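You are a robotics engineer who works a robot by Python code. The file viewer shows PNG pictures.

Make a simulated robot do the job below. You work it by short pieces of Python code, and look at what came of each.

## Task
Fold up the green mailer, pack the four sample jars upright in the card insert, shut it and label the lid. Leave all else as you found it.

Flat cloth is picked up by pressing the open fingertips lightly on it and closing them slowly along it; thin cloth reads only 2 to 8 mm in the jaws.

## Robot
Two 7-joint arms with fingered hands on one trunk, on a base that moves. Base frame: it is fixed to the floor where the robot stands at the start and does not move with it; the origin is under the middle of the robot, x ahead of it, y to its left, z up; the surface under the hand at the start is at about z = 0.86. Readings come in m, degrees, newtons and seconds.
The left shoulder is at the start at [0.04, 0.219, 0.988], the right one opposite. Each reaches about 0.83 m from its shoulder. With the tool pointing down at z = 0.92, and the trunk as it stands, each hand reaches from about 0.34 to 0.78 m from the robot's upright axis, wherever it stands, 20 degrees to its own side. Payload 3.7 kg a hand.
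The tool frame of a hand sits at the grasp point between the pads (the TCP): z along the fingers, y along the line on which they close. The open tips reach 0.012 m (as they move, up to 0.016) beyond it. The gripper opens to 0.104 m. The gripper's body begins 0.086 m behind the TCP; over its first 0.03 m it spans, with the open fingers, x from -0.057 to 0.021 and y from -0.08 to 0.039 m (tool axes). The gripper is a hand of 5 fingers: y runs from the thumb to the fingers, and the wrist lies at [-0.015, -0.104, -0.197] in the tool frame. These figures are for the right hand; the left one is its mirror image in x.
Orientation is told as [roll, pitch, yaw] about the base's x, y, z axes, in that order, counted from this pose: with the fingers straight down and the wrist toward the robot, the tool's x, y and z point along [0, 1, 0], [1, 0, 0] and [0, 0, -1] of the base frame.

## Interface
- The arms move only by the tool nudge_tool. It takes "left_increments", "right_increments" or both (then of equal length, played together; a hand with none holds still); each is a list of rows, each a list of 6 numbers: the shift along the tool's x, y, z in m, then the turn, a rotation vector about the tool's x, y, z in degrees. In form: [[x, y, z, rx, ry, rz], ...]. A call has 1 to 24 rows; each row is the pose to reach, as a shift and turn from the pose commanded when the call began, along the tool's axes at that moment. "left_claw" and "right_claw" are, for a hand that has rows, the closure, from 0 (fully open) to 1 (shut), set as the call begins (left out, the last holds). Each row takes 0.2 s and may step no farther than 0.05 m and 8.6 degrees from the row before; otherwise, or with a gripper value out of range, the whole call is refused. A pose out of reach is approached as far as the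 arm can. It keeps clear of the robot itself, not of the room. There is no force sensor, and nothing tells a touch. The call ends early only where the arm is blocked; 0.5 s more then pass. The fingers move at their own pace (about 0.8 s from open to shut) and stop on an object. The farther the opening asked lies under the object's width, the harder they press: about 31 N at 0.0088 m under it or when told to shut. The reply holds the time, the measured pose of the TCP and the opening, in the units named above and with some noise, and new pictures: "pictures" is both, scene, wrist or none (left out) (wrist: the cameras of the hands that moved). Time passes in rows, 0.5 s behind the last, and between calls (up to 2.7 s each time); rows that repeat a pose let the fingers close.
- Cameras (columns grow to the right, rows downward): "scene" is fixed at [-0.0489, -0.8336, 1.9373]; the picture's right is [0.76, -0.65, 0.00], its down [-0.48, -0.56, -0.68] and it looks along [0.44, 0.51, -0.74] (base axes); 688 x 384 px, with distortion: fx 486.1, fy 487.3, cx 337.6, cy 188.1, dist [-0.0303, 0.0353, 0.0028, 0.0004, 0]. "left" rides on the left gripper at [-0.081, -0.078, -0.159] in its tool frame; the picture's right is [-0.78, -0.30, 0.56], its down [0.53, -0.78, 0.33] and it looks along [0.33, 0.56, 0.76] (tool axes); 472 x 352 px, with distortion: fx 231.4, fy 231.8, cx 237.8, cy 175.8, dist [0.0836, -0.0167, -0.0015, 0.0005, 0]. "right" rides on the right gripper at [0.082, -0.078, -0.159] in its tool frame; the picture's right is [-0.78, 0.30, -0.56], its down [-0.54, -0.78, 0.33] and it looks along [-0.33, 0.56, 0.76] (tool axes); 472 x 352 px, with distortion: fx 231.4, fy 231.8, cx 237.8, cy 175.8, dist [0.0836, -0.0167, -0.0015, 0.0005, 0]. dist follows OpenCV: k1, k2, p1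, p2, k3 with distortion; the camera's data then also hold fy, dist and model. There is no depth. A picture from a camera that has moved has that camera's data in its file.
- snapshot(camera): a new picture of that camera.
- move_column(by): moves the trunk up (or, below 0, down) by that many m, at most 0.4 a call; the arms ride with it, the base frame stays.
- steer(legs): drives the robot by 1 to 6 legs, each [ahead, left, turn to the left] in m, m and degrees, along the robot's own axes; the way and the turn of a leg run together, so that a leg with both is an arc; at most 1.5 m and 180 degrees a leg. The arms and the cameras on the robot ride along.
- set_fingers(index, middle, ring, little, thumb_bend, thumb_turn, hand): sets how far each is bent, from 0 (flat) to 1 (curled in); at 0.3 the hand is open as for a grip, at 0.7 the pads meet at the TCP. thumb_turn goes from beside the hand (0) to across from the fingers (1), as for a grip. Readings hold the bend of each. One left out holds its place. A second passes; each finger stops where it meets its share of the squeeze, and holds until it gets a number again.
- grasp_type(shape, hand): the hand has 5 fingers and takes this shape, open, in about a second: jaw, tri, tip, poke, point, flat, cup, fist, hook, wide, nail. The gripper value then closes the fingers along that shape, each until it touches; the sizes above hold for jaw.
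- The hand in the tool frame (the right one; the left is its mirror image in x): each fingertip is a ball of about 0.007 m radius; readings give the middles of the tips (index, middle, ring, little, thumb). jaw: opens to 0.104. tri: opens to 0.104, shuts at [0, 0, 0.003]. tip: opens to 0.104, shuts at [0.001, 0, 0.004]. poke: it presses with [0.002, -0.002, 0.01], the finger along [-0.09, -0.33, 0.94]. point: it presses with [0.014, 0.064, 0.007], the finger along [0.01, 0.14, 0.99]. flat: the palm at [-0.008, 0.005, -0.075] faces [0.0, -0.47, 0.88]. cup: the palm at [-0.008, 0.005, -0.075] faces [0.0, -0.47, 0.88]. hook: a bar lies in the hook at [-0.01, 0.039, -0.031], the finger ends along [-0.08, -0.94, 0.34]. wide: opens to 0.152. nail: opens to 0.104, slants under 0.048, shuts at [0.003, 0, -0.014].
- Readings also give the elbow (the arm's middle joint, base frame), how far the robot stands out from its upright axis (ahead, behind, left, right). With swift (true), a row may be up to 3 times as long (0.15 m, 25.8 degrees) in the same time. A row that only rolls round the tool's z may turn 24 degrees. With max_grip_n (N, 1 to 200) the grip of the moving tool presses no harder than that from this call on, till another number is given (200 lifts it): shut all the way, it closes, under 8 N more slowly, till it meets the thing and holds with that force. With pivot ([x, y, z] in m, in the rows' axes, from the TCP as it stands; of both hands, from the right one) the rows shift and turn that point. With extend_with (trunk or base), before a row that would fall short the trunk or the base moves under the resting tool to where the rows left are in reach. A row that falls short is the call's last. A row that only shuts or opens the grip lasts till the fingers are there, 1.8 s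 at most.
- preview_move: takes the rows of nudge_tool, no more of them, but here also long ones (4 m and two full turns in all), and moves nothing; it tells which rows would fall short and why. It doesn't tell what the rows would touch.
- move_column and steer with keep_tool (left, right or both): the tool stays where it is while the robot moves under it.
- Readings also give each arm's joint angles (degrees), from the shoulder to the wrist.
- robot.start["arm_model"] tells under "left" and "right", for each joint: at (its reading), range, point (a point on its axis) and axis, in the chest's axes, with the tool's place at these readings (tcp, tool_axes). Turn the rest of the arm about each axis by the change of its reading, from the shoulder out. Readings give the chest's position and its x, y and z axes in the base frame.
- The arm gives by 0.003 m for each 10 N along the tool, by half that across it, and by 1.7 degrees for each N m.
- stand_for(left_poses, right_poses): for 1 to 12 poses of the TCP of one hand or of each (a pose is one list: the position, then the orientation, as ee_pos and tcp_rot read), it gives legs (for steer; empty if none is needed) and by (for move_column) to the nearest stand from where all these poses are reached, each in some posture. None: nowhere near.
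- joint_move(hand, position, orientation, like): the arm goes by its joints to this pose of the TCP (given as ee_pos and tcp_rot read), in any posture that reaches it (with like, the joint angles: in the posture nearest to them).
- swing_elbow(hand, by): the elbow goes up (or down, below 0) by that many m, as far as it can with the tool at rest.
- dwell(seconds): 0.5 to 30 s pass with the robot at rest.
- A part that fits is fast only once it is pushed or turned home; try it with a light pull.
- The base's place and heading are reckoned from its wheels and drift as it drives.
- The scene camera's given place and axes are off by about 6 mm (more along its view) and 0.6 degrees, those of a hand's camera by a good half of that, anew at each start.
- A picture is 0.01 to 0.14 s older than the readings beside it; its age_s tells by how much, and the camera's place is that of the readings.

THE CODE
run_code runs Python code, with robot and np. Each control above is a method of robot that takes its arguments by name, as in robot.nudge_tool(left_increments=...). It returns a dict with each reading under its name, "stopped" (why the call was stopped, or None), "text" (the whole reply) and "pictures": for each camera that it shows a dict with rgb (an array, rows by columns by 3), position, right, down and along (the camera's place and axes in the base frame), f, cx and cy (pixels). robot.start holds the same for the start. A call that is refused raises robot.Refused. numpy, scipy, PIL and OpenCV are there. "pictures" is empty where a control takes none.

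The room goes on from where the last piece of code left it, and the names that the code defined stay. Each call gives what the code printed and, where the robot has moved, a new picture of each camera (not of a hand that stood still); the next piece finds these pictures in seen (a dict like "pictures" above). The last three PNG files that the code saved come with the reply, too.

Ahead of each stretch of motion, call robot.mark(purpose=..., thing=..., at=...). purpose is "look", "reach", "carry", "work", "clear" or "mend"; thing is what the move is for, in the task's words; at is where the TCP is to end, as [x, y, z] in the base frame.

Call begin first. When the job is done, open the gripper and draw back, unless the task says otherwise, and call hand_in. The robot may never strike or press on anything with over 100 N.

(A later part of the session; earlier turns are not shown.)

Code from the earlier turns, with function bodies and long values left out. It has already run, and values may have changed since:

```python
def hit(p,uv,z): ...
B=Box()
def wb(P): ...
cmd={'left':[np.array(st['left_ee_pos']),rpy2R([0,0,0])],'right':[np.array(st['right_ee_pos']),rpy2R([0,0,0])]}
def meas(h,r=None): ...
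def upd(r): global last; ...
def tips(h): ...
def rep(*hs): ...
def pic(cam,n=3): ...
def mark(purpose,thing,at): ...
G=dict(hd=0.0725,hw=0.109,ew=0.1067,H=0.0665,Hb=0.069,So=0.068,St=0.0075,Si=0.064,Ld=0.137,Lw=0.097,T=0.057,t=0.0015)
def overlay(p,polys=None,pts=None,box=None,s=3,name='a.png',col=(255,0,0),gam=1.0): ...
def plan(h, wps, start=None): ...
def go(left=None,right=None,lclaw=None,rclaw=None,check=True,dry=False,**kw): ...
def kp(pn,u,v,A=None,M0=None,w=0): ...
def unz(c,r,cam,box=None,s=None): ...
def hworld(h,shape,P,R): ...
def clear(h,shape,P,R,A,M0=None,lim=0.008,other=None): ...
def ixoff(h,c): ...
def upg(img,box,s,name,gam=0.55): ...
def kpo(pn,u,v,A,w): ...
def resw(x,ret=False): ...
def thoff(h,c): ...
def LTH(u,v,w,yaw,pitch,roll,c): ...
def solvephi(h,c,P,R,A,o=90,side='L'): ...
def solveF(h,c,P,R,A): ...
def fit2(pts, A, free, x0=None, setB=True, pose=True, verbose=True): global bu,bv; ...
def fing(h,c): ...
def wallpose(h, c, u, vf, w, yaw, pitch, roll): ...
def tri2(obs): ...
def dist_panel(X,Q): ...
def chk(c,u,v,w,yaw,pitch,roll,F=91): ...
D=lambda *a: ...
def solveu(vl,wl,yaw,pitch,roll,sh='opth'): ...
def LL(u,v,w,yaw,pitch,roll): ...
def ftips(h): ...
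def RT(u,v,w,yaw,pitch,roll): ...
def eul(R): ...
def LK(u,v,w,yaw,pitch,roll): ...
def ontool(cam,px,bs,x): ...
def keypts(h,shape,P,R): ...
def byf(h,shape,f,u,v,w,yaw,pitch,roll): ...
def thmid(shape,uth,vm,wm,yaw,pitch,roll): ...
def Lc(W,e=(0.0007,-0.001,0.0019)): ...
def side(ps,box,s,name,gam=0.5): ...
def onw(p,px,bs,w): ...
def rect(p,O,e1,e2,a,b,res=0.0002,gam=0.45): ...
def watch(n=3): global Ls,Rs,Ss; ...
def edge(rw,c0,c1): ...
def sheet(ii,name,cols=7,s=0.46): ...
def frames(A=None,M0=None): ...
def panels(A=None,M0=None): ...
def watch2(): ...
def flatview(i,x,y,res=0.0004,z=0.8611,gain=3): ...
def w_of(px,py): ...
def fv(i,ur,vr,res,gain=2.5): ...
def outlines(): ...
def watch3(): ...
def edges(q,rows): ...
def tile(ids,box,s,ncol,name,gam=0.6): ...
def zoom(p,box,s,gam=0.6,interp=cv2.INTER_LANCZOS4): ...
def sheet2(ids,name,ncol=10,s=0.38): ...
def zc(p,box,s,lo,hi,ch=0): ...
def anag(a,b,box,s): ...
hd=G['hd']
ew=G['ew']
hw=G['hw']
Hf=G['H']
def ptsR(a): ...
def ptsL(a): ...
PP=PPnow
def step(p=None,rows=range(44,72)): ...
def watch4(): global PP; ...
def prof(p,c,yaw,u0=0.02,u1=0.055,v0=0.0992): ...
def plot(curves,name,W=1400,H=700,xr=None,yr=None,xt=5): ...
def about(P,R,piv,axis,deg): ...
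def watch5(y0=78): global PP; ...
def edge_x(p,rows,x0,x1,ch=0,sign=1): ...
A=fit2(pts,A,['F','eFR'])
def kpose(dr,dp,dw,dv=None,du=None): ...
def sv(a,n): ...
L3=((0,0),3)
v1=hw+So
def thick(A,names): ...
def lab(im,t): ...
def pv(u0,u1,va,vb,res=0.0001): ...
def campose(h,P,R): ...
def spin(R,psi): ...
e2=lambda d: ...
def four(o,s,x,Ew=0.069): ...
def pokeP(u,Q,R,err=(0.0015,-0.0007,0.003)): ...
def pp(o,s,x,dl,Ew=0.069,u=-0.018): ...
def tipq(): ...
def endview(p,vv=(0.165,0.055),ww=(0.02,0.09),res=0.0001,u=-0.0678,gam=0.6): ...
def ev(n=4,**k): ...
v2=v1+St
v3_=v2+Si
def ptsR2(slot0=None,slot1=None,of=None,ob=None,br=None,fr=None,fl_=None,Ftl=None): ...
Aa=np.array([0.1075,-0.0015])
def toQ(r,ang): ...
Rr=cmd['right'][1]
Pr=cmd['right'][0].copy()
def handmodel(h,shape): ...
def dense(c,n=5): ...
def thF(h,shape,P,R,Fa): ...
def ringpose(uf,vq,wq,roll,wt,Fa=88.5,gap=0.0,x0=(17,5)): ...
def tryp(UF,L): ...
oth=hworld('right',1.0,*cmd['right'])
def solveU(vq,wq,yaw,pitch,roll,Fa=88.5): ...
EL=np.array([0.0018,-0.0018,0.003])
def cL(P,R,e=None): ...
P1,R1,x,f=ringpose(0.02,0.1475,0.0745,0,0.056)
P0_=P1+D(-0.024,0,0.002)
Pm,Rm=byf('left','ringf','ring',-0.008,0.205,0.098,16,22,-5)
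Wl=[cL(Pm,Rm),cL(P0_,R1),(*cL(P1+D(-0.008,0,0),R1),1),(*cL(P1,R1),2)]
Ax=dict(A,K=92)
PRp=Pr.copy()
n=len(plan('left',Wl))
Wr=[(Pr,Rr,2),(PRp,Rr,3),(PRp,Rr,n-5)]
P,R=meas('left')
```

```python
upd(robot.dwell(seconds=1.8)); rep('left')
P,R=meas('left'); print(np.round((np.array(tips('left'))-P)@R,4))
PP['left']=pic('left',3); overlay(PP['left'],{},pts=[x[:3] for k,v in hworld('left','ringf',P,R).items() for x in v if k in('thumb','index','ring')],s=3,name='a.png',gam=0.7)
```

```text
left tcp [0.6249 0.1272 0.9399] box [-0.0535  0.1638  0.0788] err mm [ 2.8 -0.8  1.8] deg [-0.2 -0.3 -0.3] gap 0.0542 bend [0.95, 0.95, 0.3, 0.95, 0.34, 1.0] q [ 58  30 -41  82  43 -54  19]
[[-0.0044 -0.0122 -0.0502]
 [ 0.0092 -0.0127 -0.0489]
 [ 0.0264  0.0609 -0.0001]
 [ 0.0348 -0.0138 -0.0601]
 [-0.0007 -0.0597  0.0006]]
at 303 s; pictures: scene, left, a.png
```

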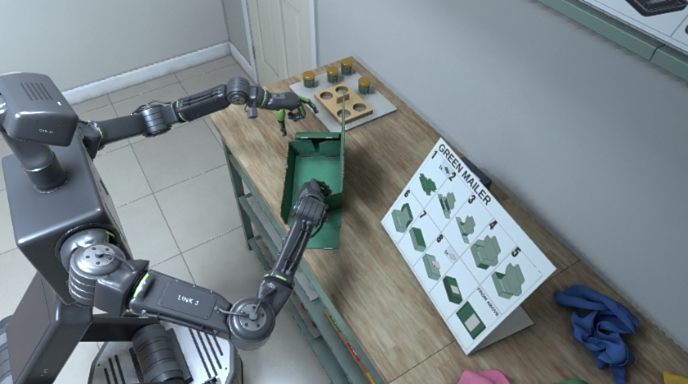

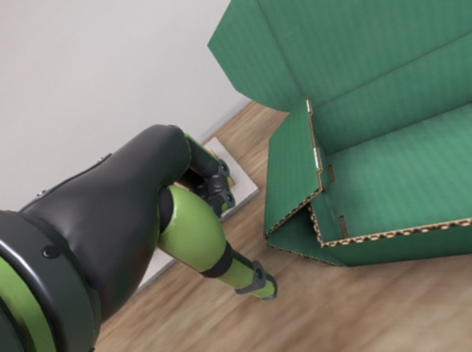

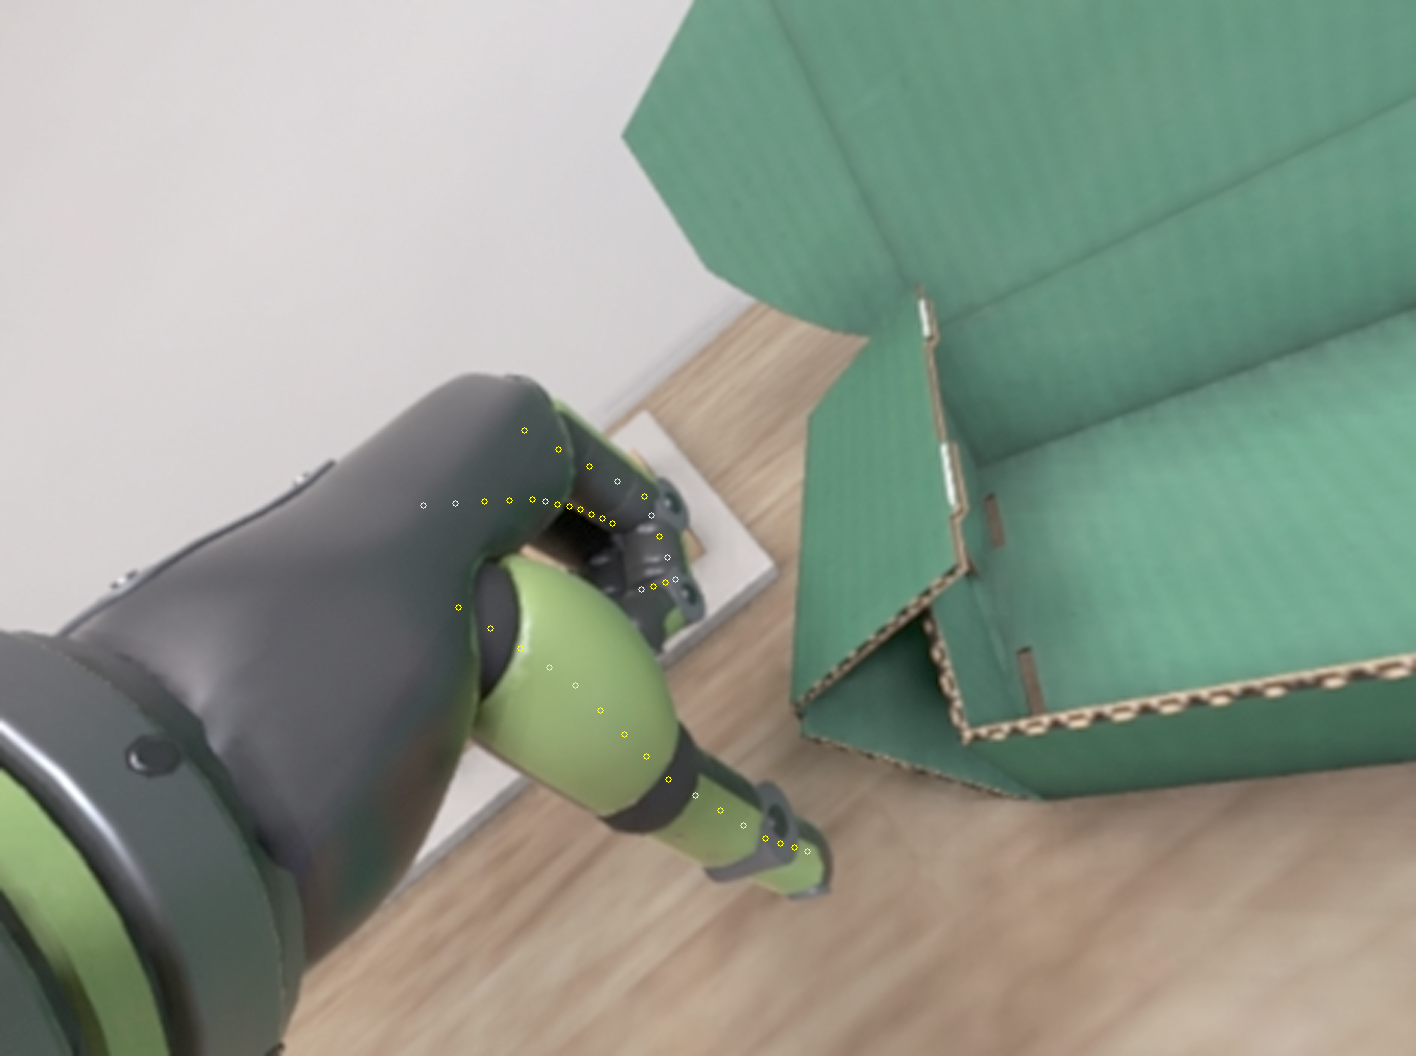

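```python
_hm7=handmodel
def handmodel(h,shape):
    S=_hm7(h,shape)
    if shape=='ringf':
        sg=-1 if h=='right' else 1
        for n,t in (('ring',(0.0264,0.0609,-0.0001)),('index',(-0.0044,-0.0122,-0.0502)),('middle',(0.0092,-0.0127,-0.0489)),('little',(0.0348,-0.0138,-0.0601)),('thumb',(-0.0007,-0.0597,0.0006))):
            d=np.array(t)*[sg,1,1]-S[n][-1,:3]; S[n][:,:3]+=np.linspace(0,1,len(S[n]))[:,None]*d
        S['thumb'][7:14,1]-=0.001
    return S
pts=[('left','base',-0.023,0.1012,0,(1023,649),L3),('left','base',0.023,0.1012,0,(997,546),L3),('left','base',0.053,0.1012,0,(989,495),L3),
('left','F',-hd-Hf,ew,-0.0015,(968,737),L3),('left','oL',-0.0722,hw,-0.0015,(1032,798),L3),('left','oL',-0.0722,v1,-0.0015,(803,733),L3),('left','iL',-0.0678,v2,-0.003,(793,706),L3),('left','iL',0.0678,v2,-0.003,(809,416),L3),('left','iL',-0.0652,v3_,-0.003,(958,565),L3),('left','iL',0.0652,v3_,-0.003,(919,288),L3)]
A2=fit2(pts,A,['oL','sL','iL','F'],setB=True); A.update(A2)
overlay(PP['left'],thick(A,['oL','sL','iL','F','eFL','base']),box=(240,80,440,290),s=6,name='a.png',gam=0.7)
print([np.round(wb(kp('sL',0,v,A,w=-0.0015)),4) for v in (v1,v2)])
```

```text
d [1.1 1. ] 0.42 {'oL': np.float64(50.3), 'sL': np.float64(51.2), 'iL': np.float64(50.8), 'F': np.float64(74.0)} res [0.7 0.8 0.5 0.4 0.5 0.4 0.7 0.7 0.2 0.5] B [ 0.5583 -0.0303  0.8611] -40.82
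[array([0.    , 0.1511, 0.0508]), array([0.    , 0.1498, 0.0573])]
at 303 s; pictures: a.png
```

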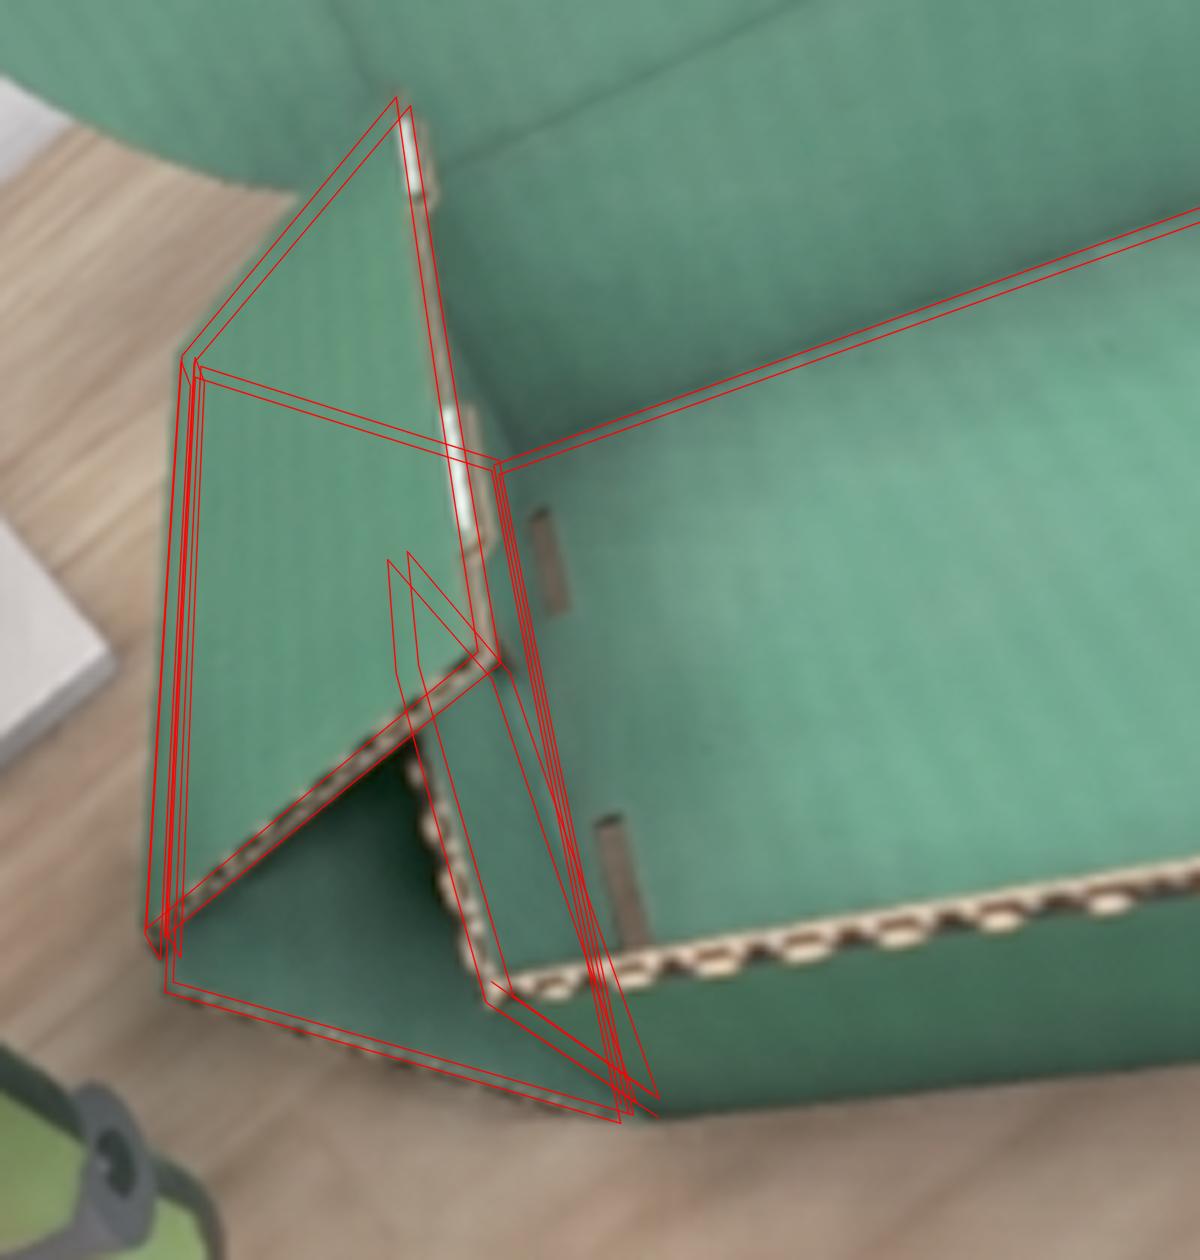

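```python
EL=np.array([0.0022,-0.001,0.0025])
P1,R1,x,f=ringpose(0.02,0.1514,0.0722,-5,0.054); print(x,f)
P0_=P1+D(-0.024,0,0.003)
Wl=[cL(P0_,R1),(*cL(P1+D(-0.008,0,0),R1),1),(*cL(P1,R1),1)]
Ax=dict(A,K=92)
for P,R in plan('left',Wl)[:-2]: print(clear('left','ringf',P+D(*EL),R,Ax,other=oth))
print(clear('left','ringf',P1,R1,dict(Ax,F=88.5),other=oth))
PRp=Pr.copy(); PRp[2]=B.c[2]+0.018
n=len(plan('left',Wl)); print(n)
Wr=[(PRp,Rr,2),(PRp,Rr,n-2)]
mark('work','front wall of the mailer',P1)
go(left=Wl,right=Wr)
def tipr():
    t=wb(tips('left')[2]); print('ring',np.round(t,4),'r',round(np.linalg.norm(t[1:]-Aa),4),'ang',round(np.degrees(np.arctan2(*(t[1:]-Aa)[::-1])),1),'thumb',np.round(wb(tips('left')[4]),4)); return t
tipr()
def lk(n=4):
    PP['left']=pic('left',n); PP['right']=pic('right',n); PP['scene']=pic('scene',4)
    sv(zoom(PP['left'],(0,0,472,352),3,0.7),'a.png'); sv(zoom(PP['right'],(0,30,340,352),4,0.7),'b.png'); sv(zoom(PP['scene'],(260,100,380,200),9,0.7),'c.png')
lk()
```

```text
[20.38558786  9.46973121] [-9.41024168e-10 -6.24500451e-14]
[]
[(3, 'index8', 'iL'), (7, 'middle8', 'iL'), (8, 'ring11', 'iL'), (8, 'thumb14', 'F')]
[(0, 'index8', 'iL'), (1, 'thumb14', 'F'), (5, 'middle8', 'iL'), (5, 'ring11', 'iL'), (5, 'thumb10', 'iL'), (6, 'ring11', 'sL')]
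4
left tcp [0.6062 0.0685 0.9251] box [-0.0283  0.1061  0.064 ] err mm [ 1.4 -0.6  2.1] deg [-0.   0.1 -0.1] gap 0.0517 bend [0.95, 0.95, 0.3, 0.95, 0.34, 1.0] q [ 64  19 -46  73  37 -69  28]
right tcp [ 0.4945 -0.1371  0.8887] box [ 0.0216 -0.1225  0.0276] err mm [-0.7  1.   9.6] deg [ 0.5 -0.4 -0.2] gap 0.0 bend [0.7, 0.71, 0.72, 0.72, 0.69, 1.0] q [ 66  44 -68  89  90 -43 -79]
ring [0.0176 0.1519 0.0714] r 0.0853 ang 58.7 thumb [-0.0774  0.0861  0.0525]
at 304 s; pictures: scene, right, left, a.png, b.png, c.png
```

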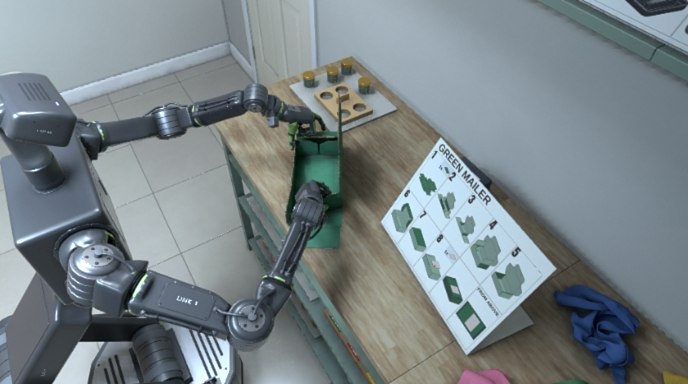

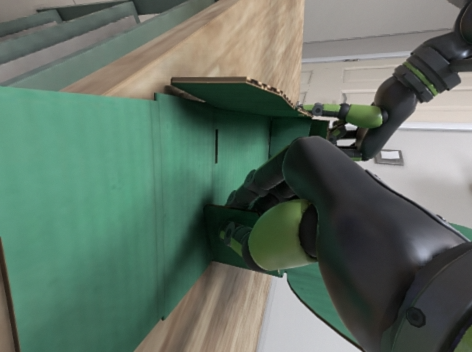

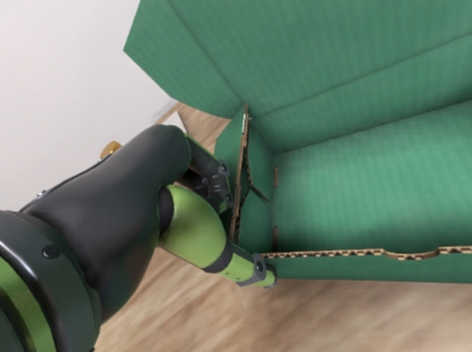

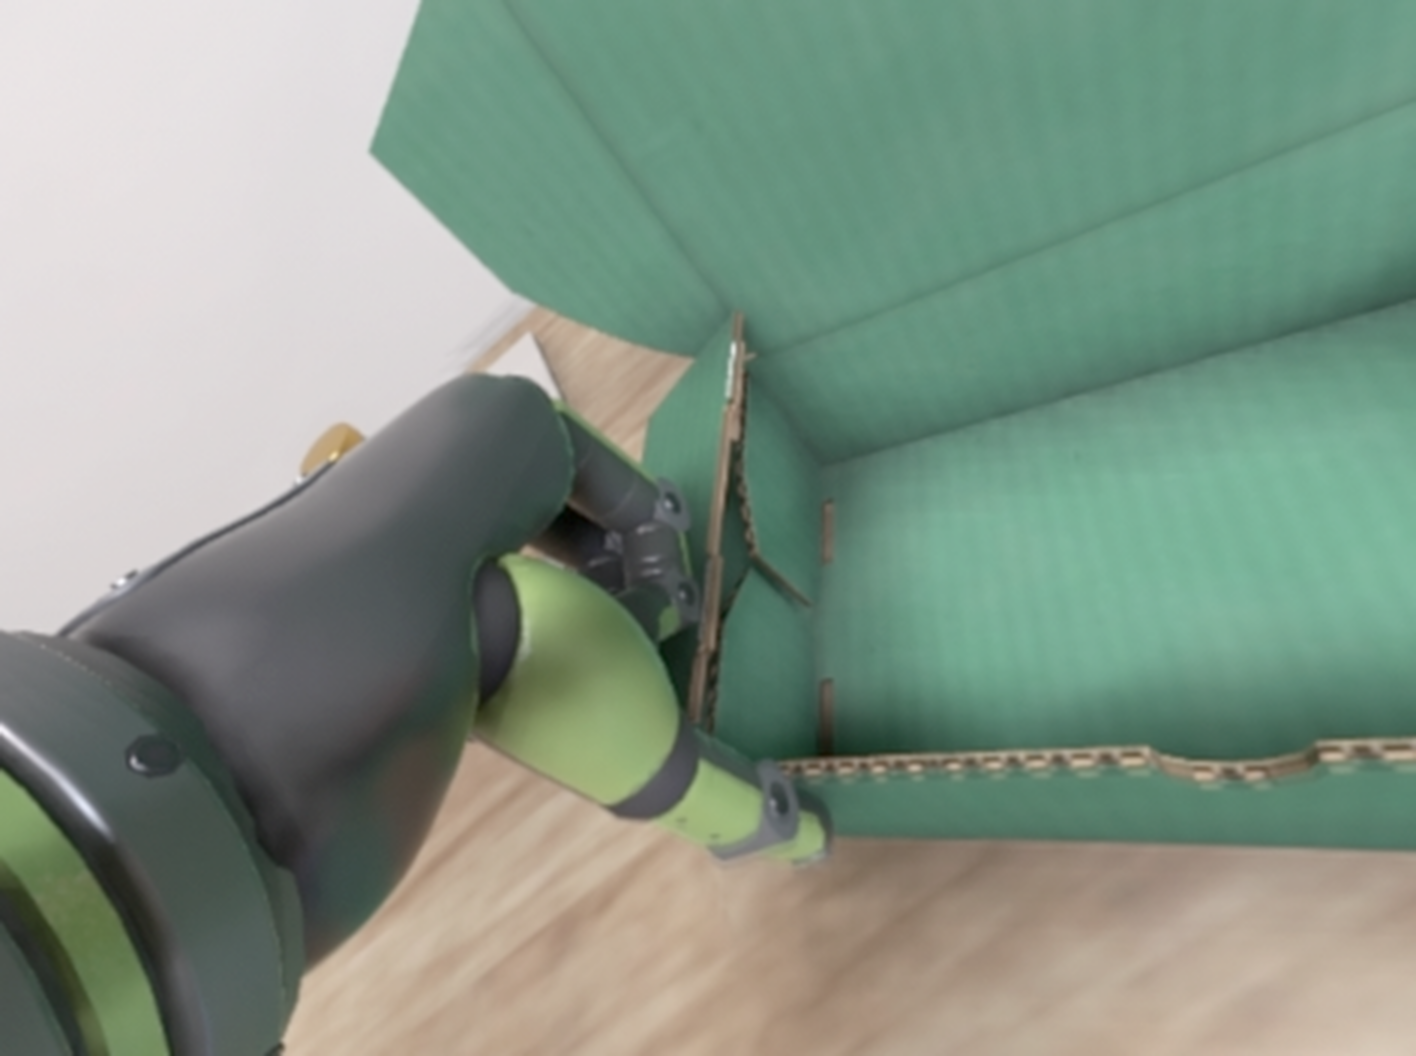

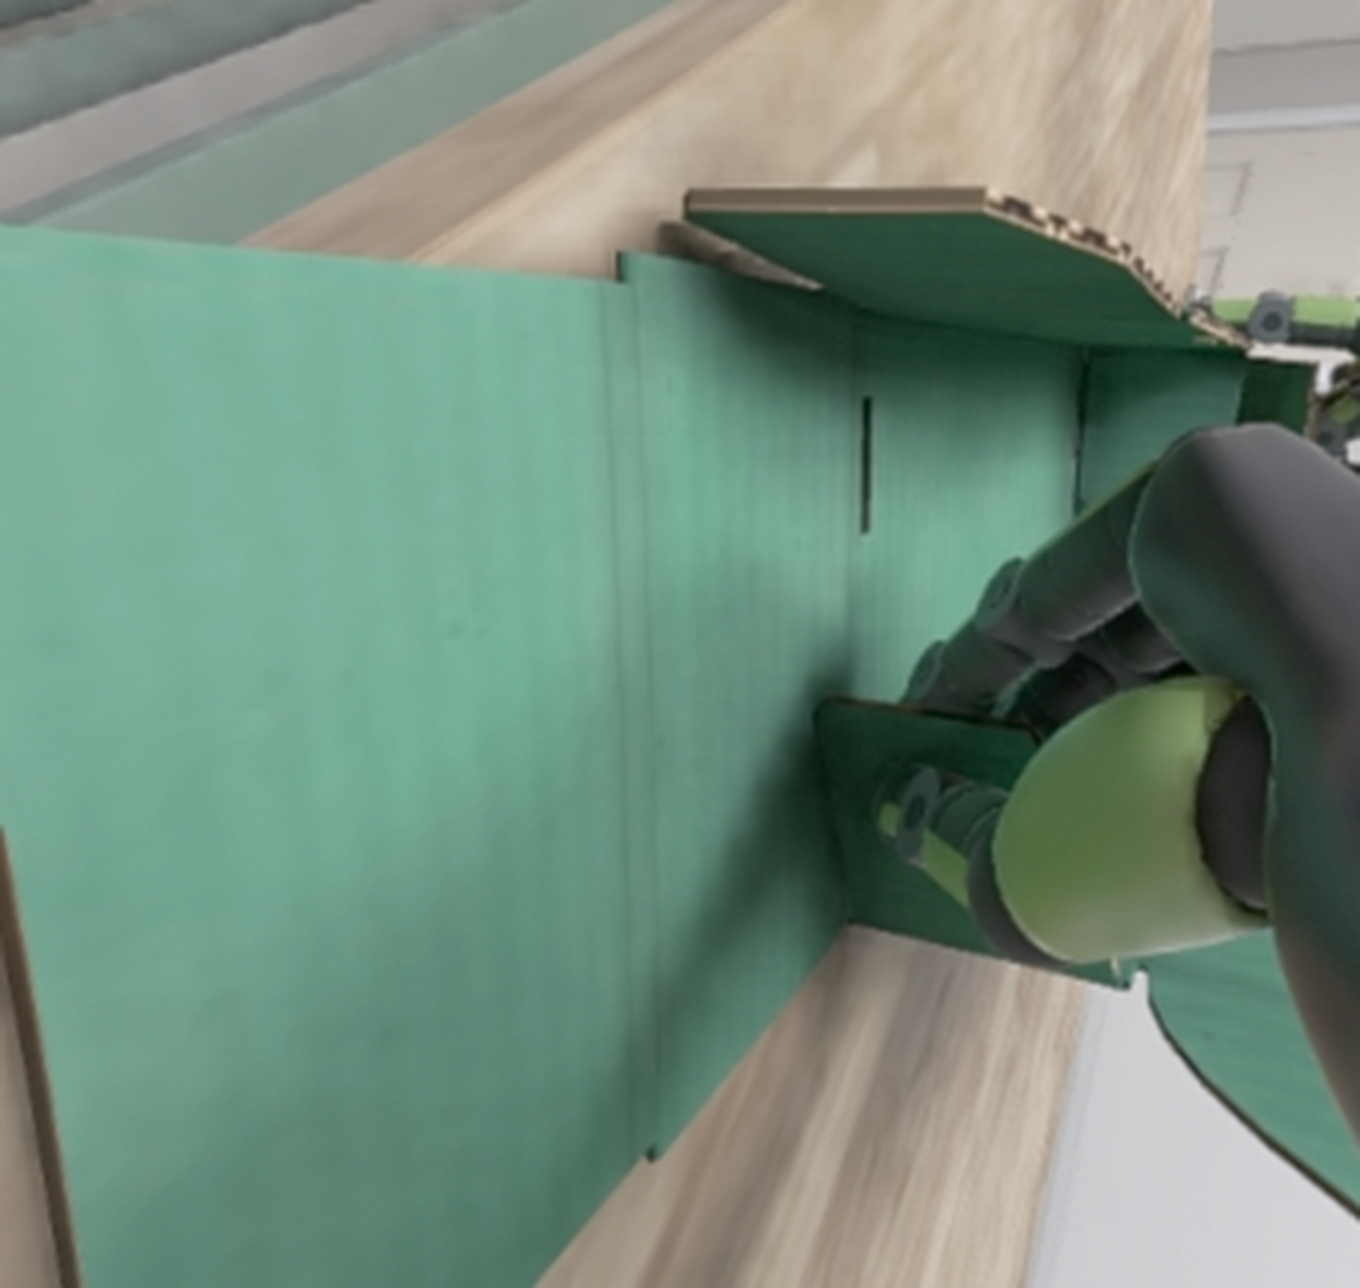

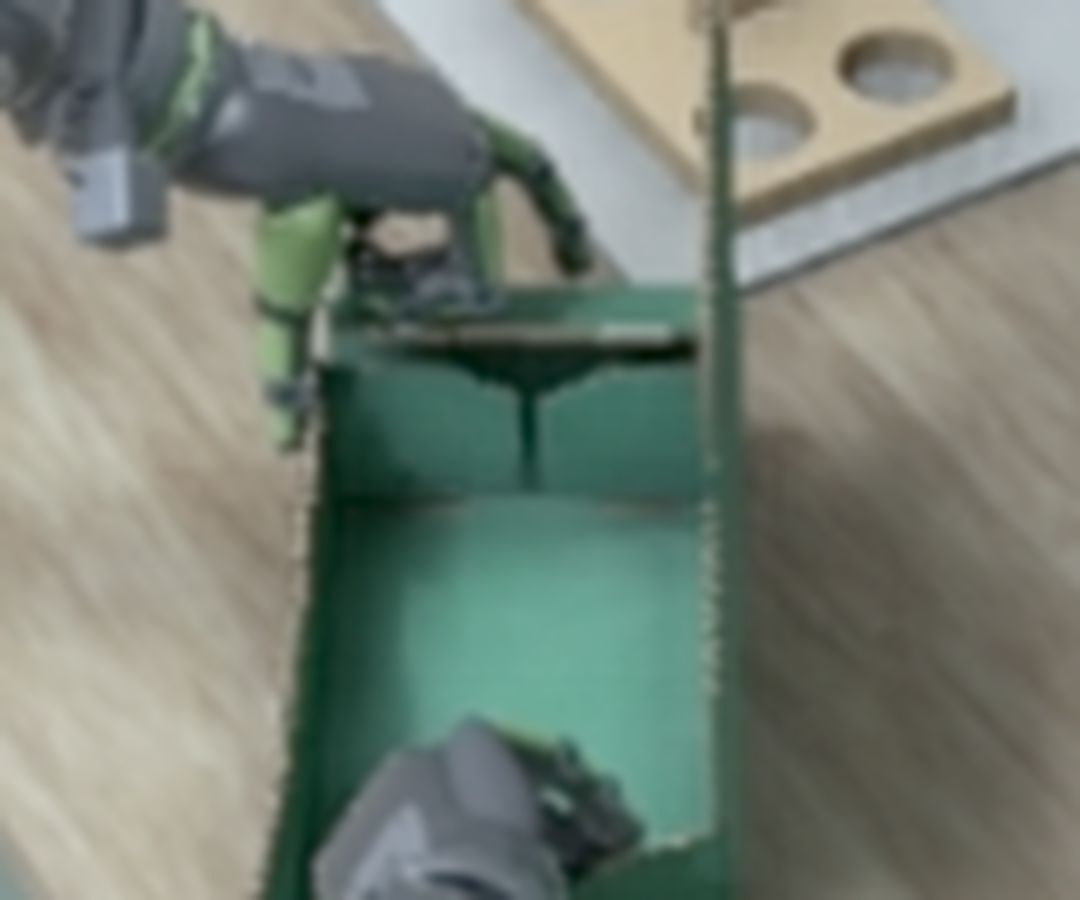

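```python
P,R=meas('left'); print(np.round((np.array(tips('left'))-P)@R,4))
pts=[('left','base',-0.023,0.1012,0,(826,680),L3),('left','base',0.023,0.1012,0,(828,563),L3),('left','base',0.053,0.1012,0,(829,501),L3),
('left','F',-hd-Hf,0.011,-0.0015,(1150,753),L3),('left','F',-hd-Hf,-0.011,-0.0015,(1318,746),L3),('left','iL',0.0652,v3_,-0.0015,(738,316),L3),('left','lid',hd+G['Hb'],0.0965,0,(757,358),L3)]
A2=fit2(pts,A,['F','K','iL'],setB=False)
pr=ptsR2((868,398),(865,533),(627,253),(656,1155),(848,925),None,(1086,347),(1245,349))
A3=fit2(pr,A,['F'],setB=False)
for nm,(c_,y_) in {}.items(): pass
print(np.round(wb(hit(PP['left'],unz(1100,842,'left',*L3),B.c[2]-0.003)),4),np.round(wb(hit(PP['left'],unz(1400,849,'left',*L3),B.c[2]-0.003)),4),np.round(wb(hit(PP['left'],unz(900,450,'left',*L3),B.c[2])),4),np.round(wb(hit(PP['left'],unz(1400,303,'left',*L3),B.c[2])),4))
overlay(PP['left'],thick(dict(A,**{k:A2[k] for k in('F','K')}),['oL','sL','iL','F','eFL','eKL','base']),box=(200,80,472,300),s=5,name='a.png',gam=0.7)
```

```text
[[-0.0044 -0.0122 -0.0502]
 [ 0.0092 -0.0127 -0.0489]
 [ 0.0271  0.0594  0.    ]
 [ 0.0348 -0.0138 -0.0601]
 [-0.0014 -0.0541  0.0028]]
d [ 3.  -2.2] 0.35 {'F': np.float64(89.1), 'K': np.float64(90.1), 'iL': np.float64(49.7)} res [1.  0.4 0.7 0.5 0.5 0.3 0.8] B [ 0.5583 -0.0303  0.8611] -40.82
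d [ 1.2 -4.1] -0.5 {'F': np.float64(89.9)} res [1.1 0.4 1.1 0.6 1.8 1.7 0.6] B [ 0.5583 -0.0303  0.8611] -40.82
[-0.0702  0.0293 -0.003 ] [-0.0704 -0.0254 -0.003 ] [0.071  0.0708 0.    ] [ 0.0714 -0.0706  0.    ]
at 304 s; pictures: a.png
```

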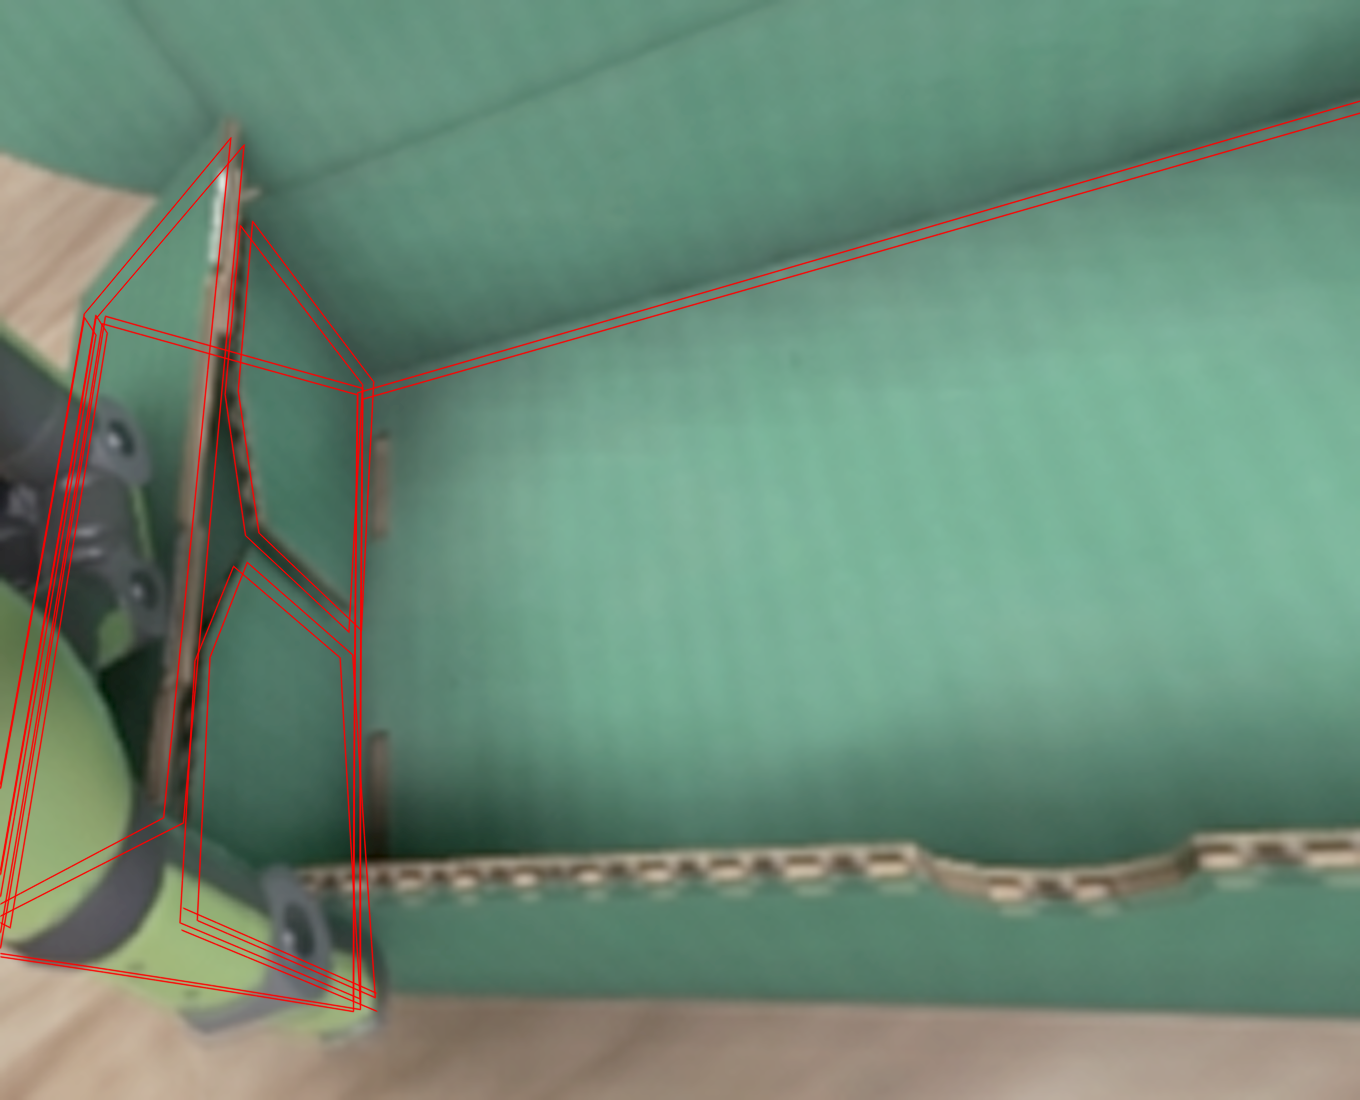

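```python
A.update(fit2(pts,A,['F','K','iL'],setB=True)); Aa=np.array([0.1077,-0.0015])
t0=tipr(); P,R=meas('left'); g0=thF('left','ringf',P,R,89.3)[0]; print('gap',g0)
EL=np.array(wb(P))-np.array(wb(cmd['left'][0])); print(EL)
UF=wb(hworld('left','ringf',P,R)['ring'][-1,:3])[0]; print(UF)
def rp(r,ang,roll=-5,wt=0.052,uf=None,Fa=88.8):
    Q=Aa+r*e2(ang); P,R,x,f=ringpose(UF if uf is None else uf,Q[0],Q[1],roll,wt,Fa=Fa,gap=g0,x0=(20,9)); print((r,ang),np.round(x,1),np.round(f,1)); return cL(P,R)
Wl=[(*rp(0.079,59,wt=0.048),1),(*rp(0.0748,59.5,wt=0.045),1),(*rp(0.0742,62,wt=0.046),1)]+[(*rp(0.0742,a,wt=0.046+(a-62)*0.0002),1) for a in (67,73,79,85,90)]
Wr=[(PRp,Rr,4),(Pr,Rr,2),(Pr,Rr,2)]
mark('work','left side wall of the mailer',Wl[-1][0])
go(left=Wl,right=Wr); tipr(); lk()
```

```text
d [ 3.  -2.2] 0.35 {'F': np.float64(89.1), 'K': np.float64(90.1), 'iL': np.float64(49.7)} res [1.  0.4 0.7 0.5 0.5 0.3 0.8] B [ 0.5612 -0.0324  0.8611] -40.48
ring [0.0149 0.1515 0.0714] r 0.085 ang 59.0 thumb [-0.0805  0.0863  0.0525]
gap 0.004842060811103587
[ 0.00138387 -0.00064284  0.00214837]
0.01650577288365078
(0.079, 59) [19.1  9.5] [-0.  0.]
(0.0748, 59.5) [18.5  9.3] [ 0. -0.]
(0.0742, 62) [18.7  9.4] [-0.  0.]
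(0.0742, 67) [18.9 10.2] [-0. -0.]
(0.0742, 73) [19.1 10.9] [-0.  0.]
(0.0742, 79) [19.2 11.3] [-0. -0.]
(0.0742, 85) [19.2 11.2] [-0.  0.]
(0.0742, 90) [19.3 10.9] [-0. -0.]
left tcp [0.5788 0.0359 0.9235] box [-0.031   0.0634  0.0624] err mm [ 2.1 -0.3  1.2] deg [ 0.3 -0.3 -0.2] gap 0.0516 bend [0.95, 0.95, 0.29, 0.95, 0.33, 0.94] q [ 62  17 -47  80  33 -71  34]
right tcp [ 0.4969 -0.1393  0.8926] box [ 0.0204 -0.1231  0.0315] err mm [2.6 0.9 0. ] deg [-0.1  0.2 -0.4] gap 0.0 bend [0.7, 0.71, 0.72, 0.72, 0.69, 1.0] q [ 67  44 -68  89  90 -44 -78]
ring [0.0172 0.1109 0.0731] r 0.0747 ang 87.6 thumb [-0.0769  0.0375  0.0502]
at 307 s; pictures: scene, right, left, a.png, b.png, c.png
```

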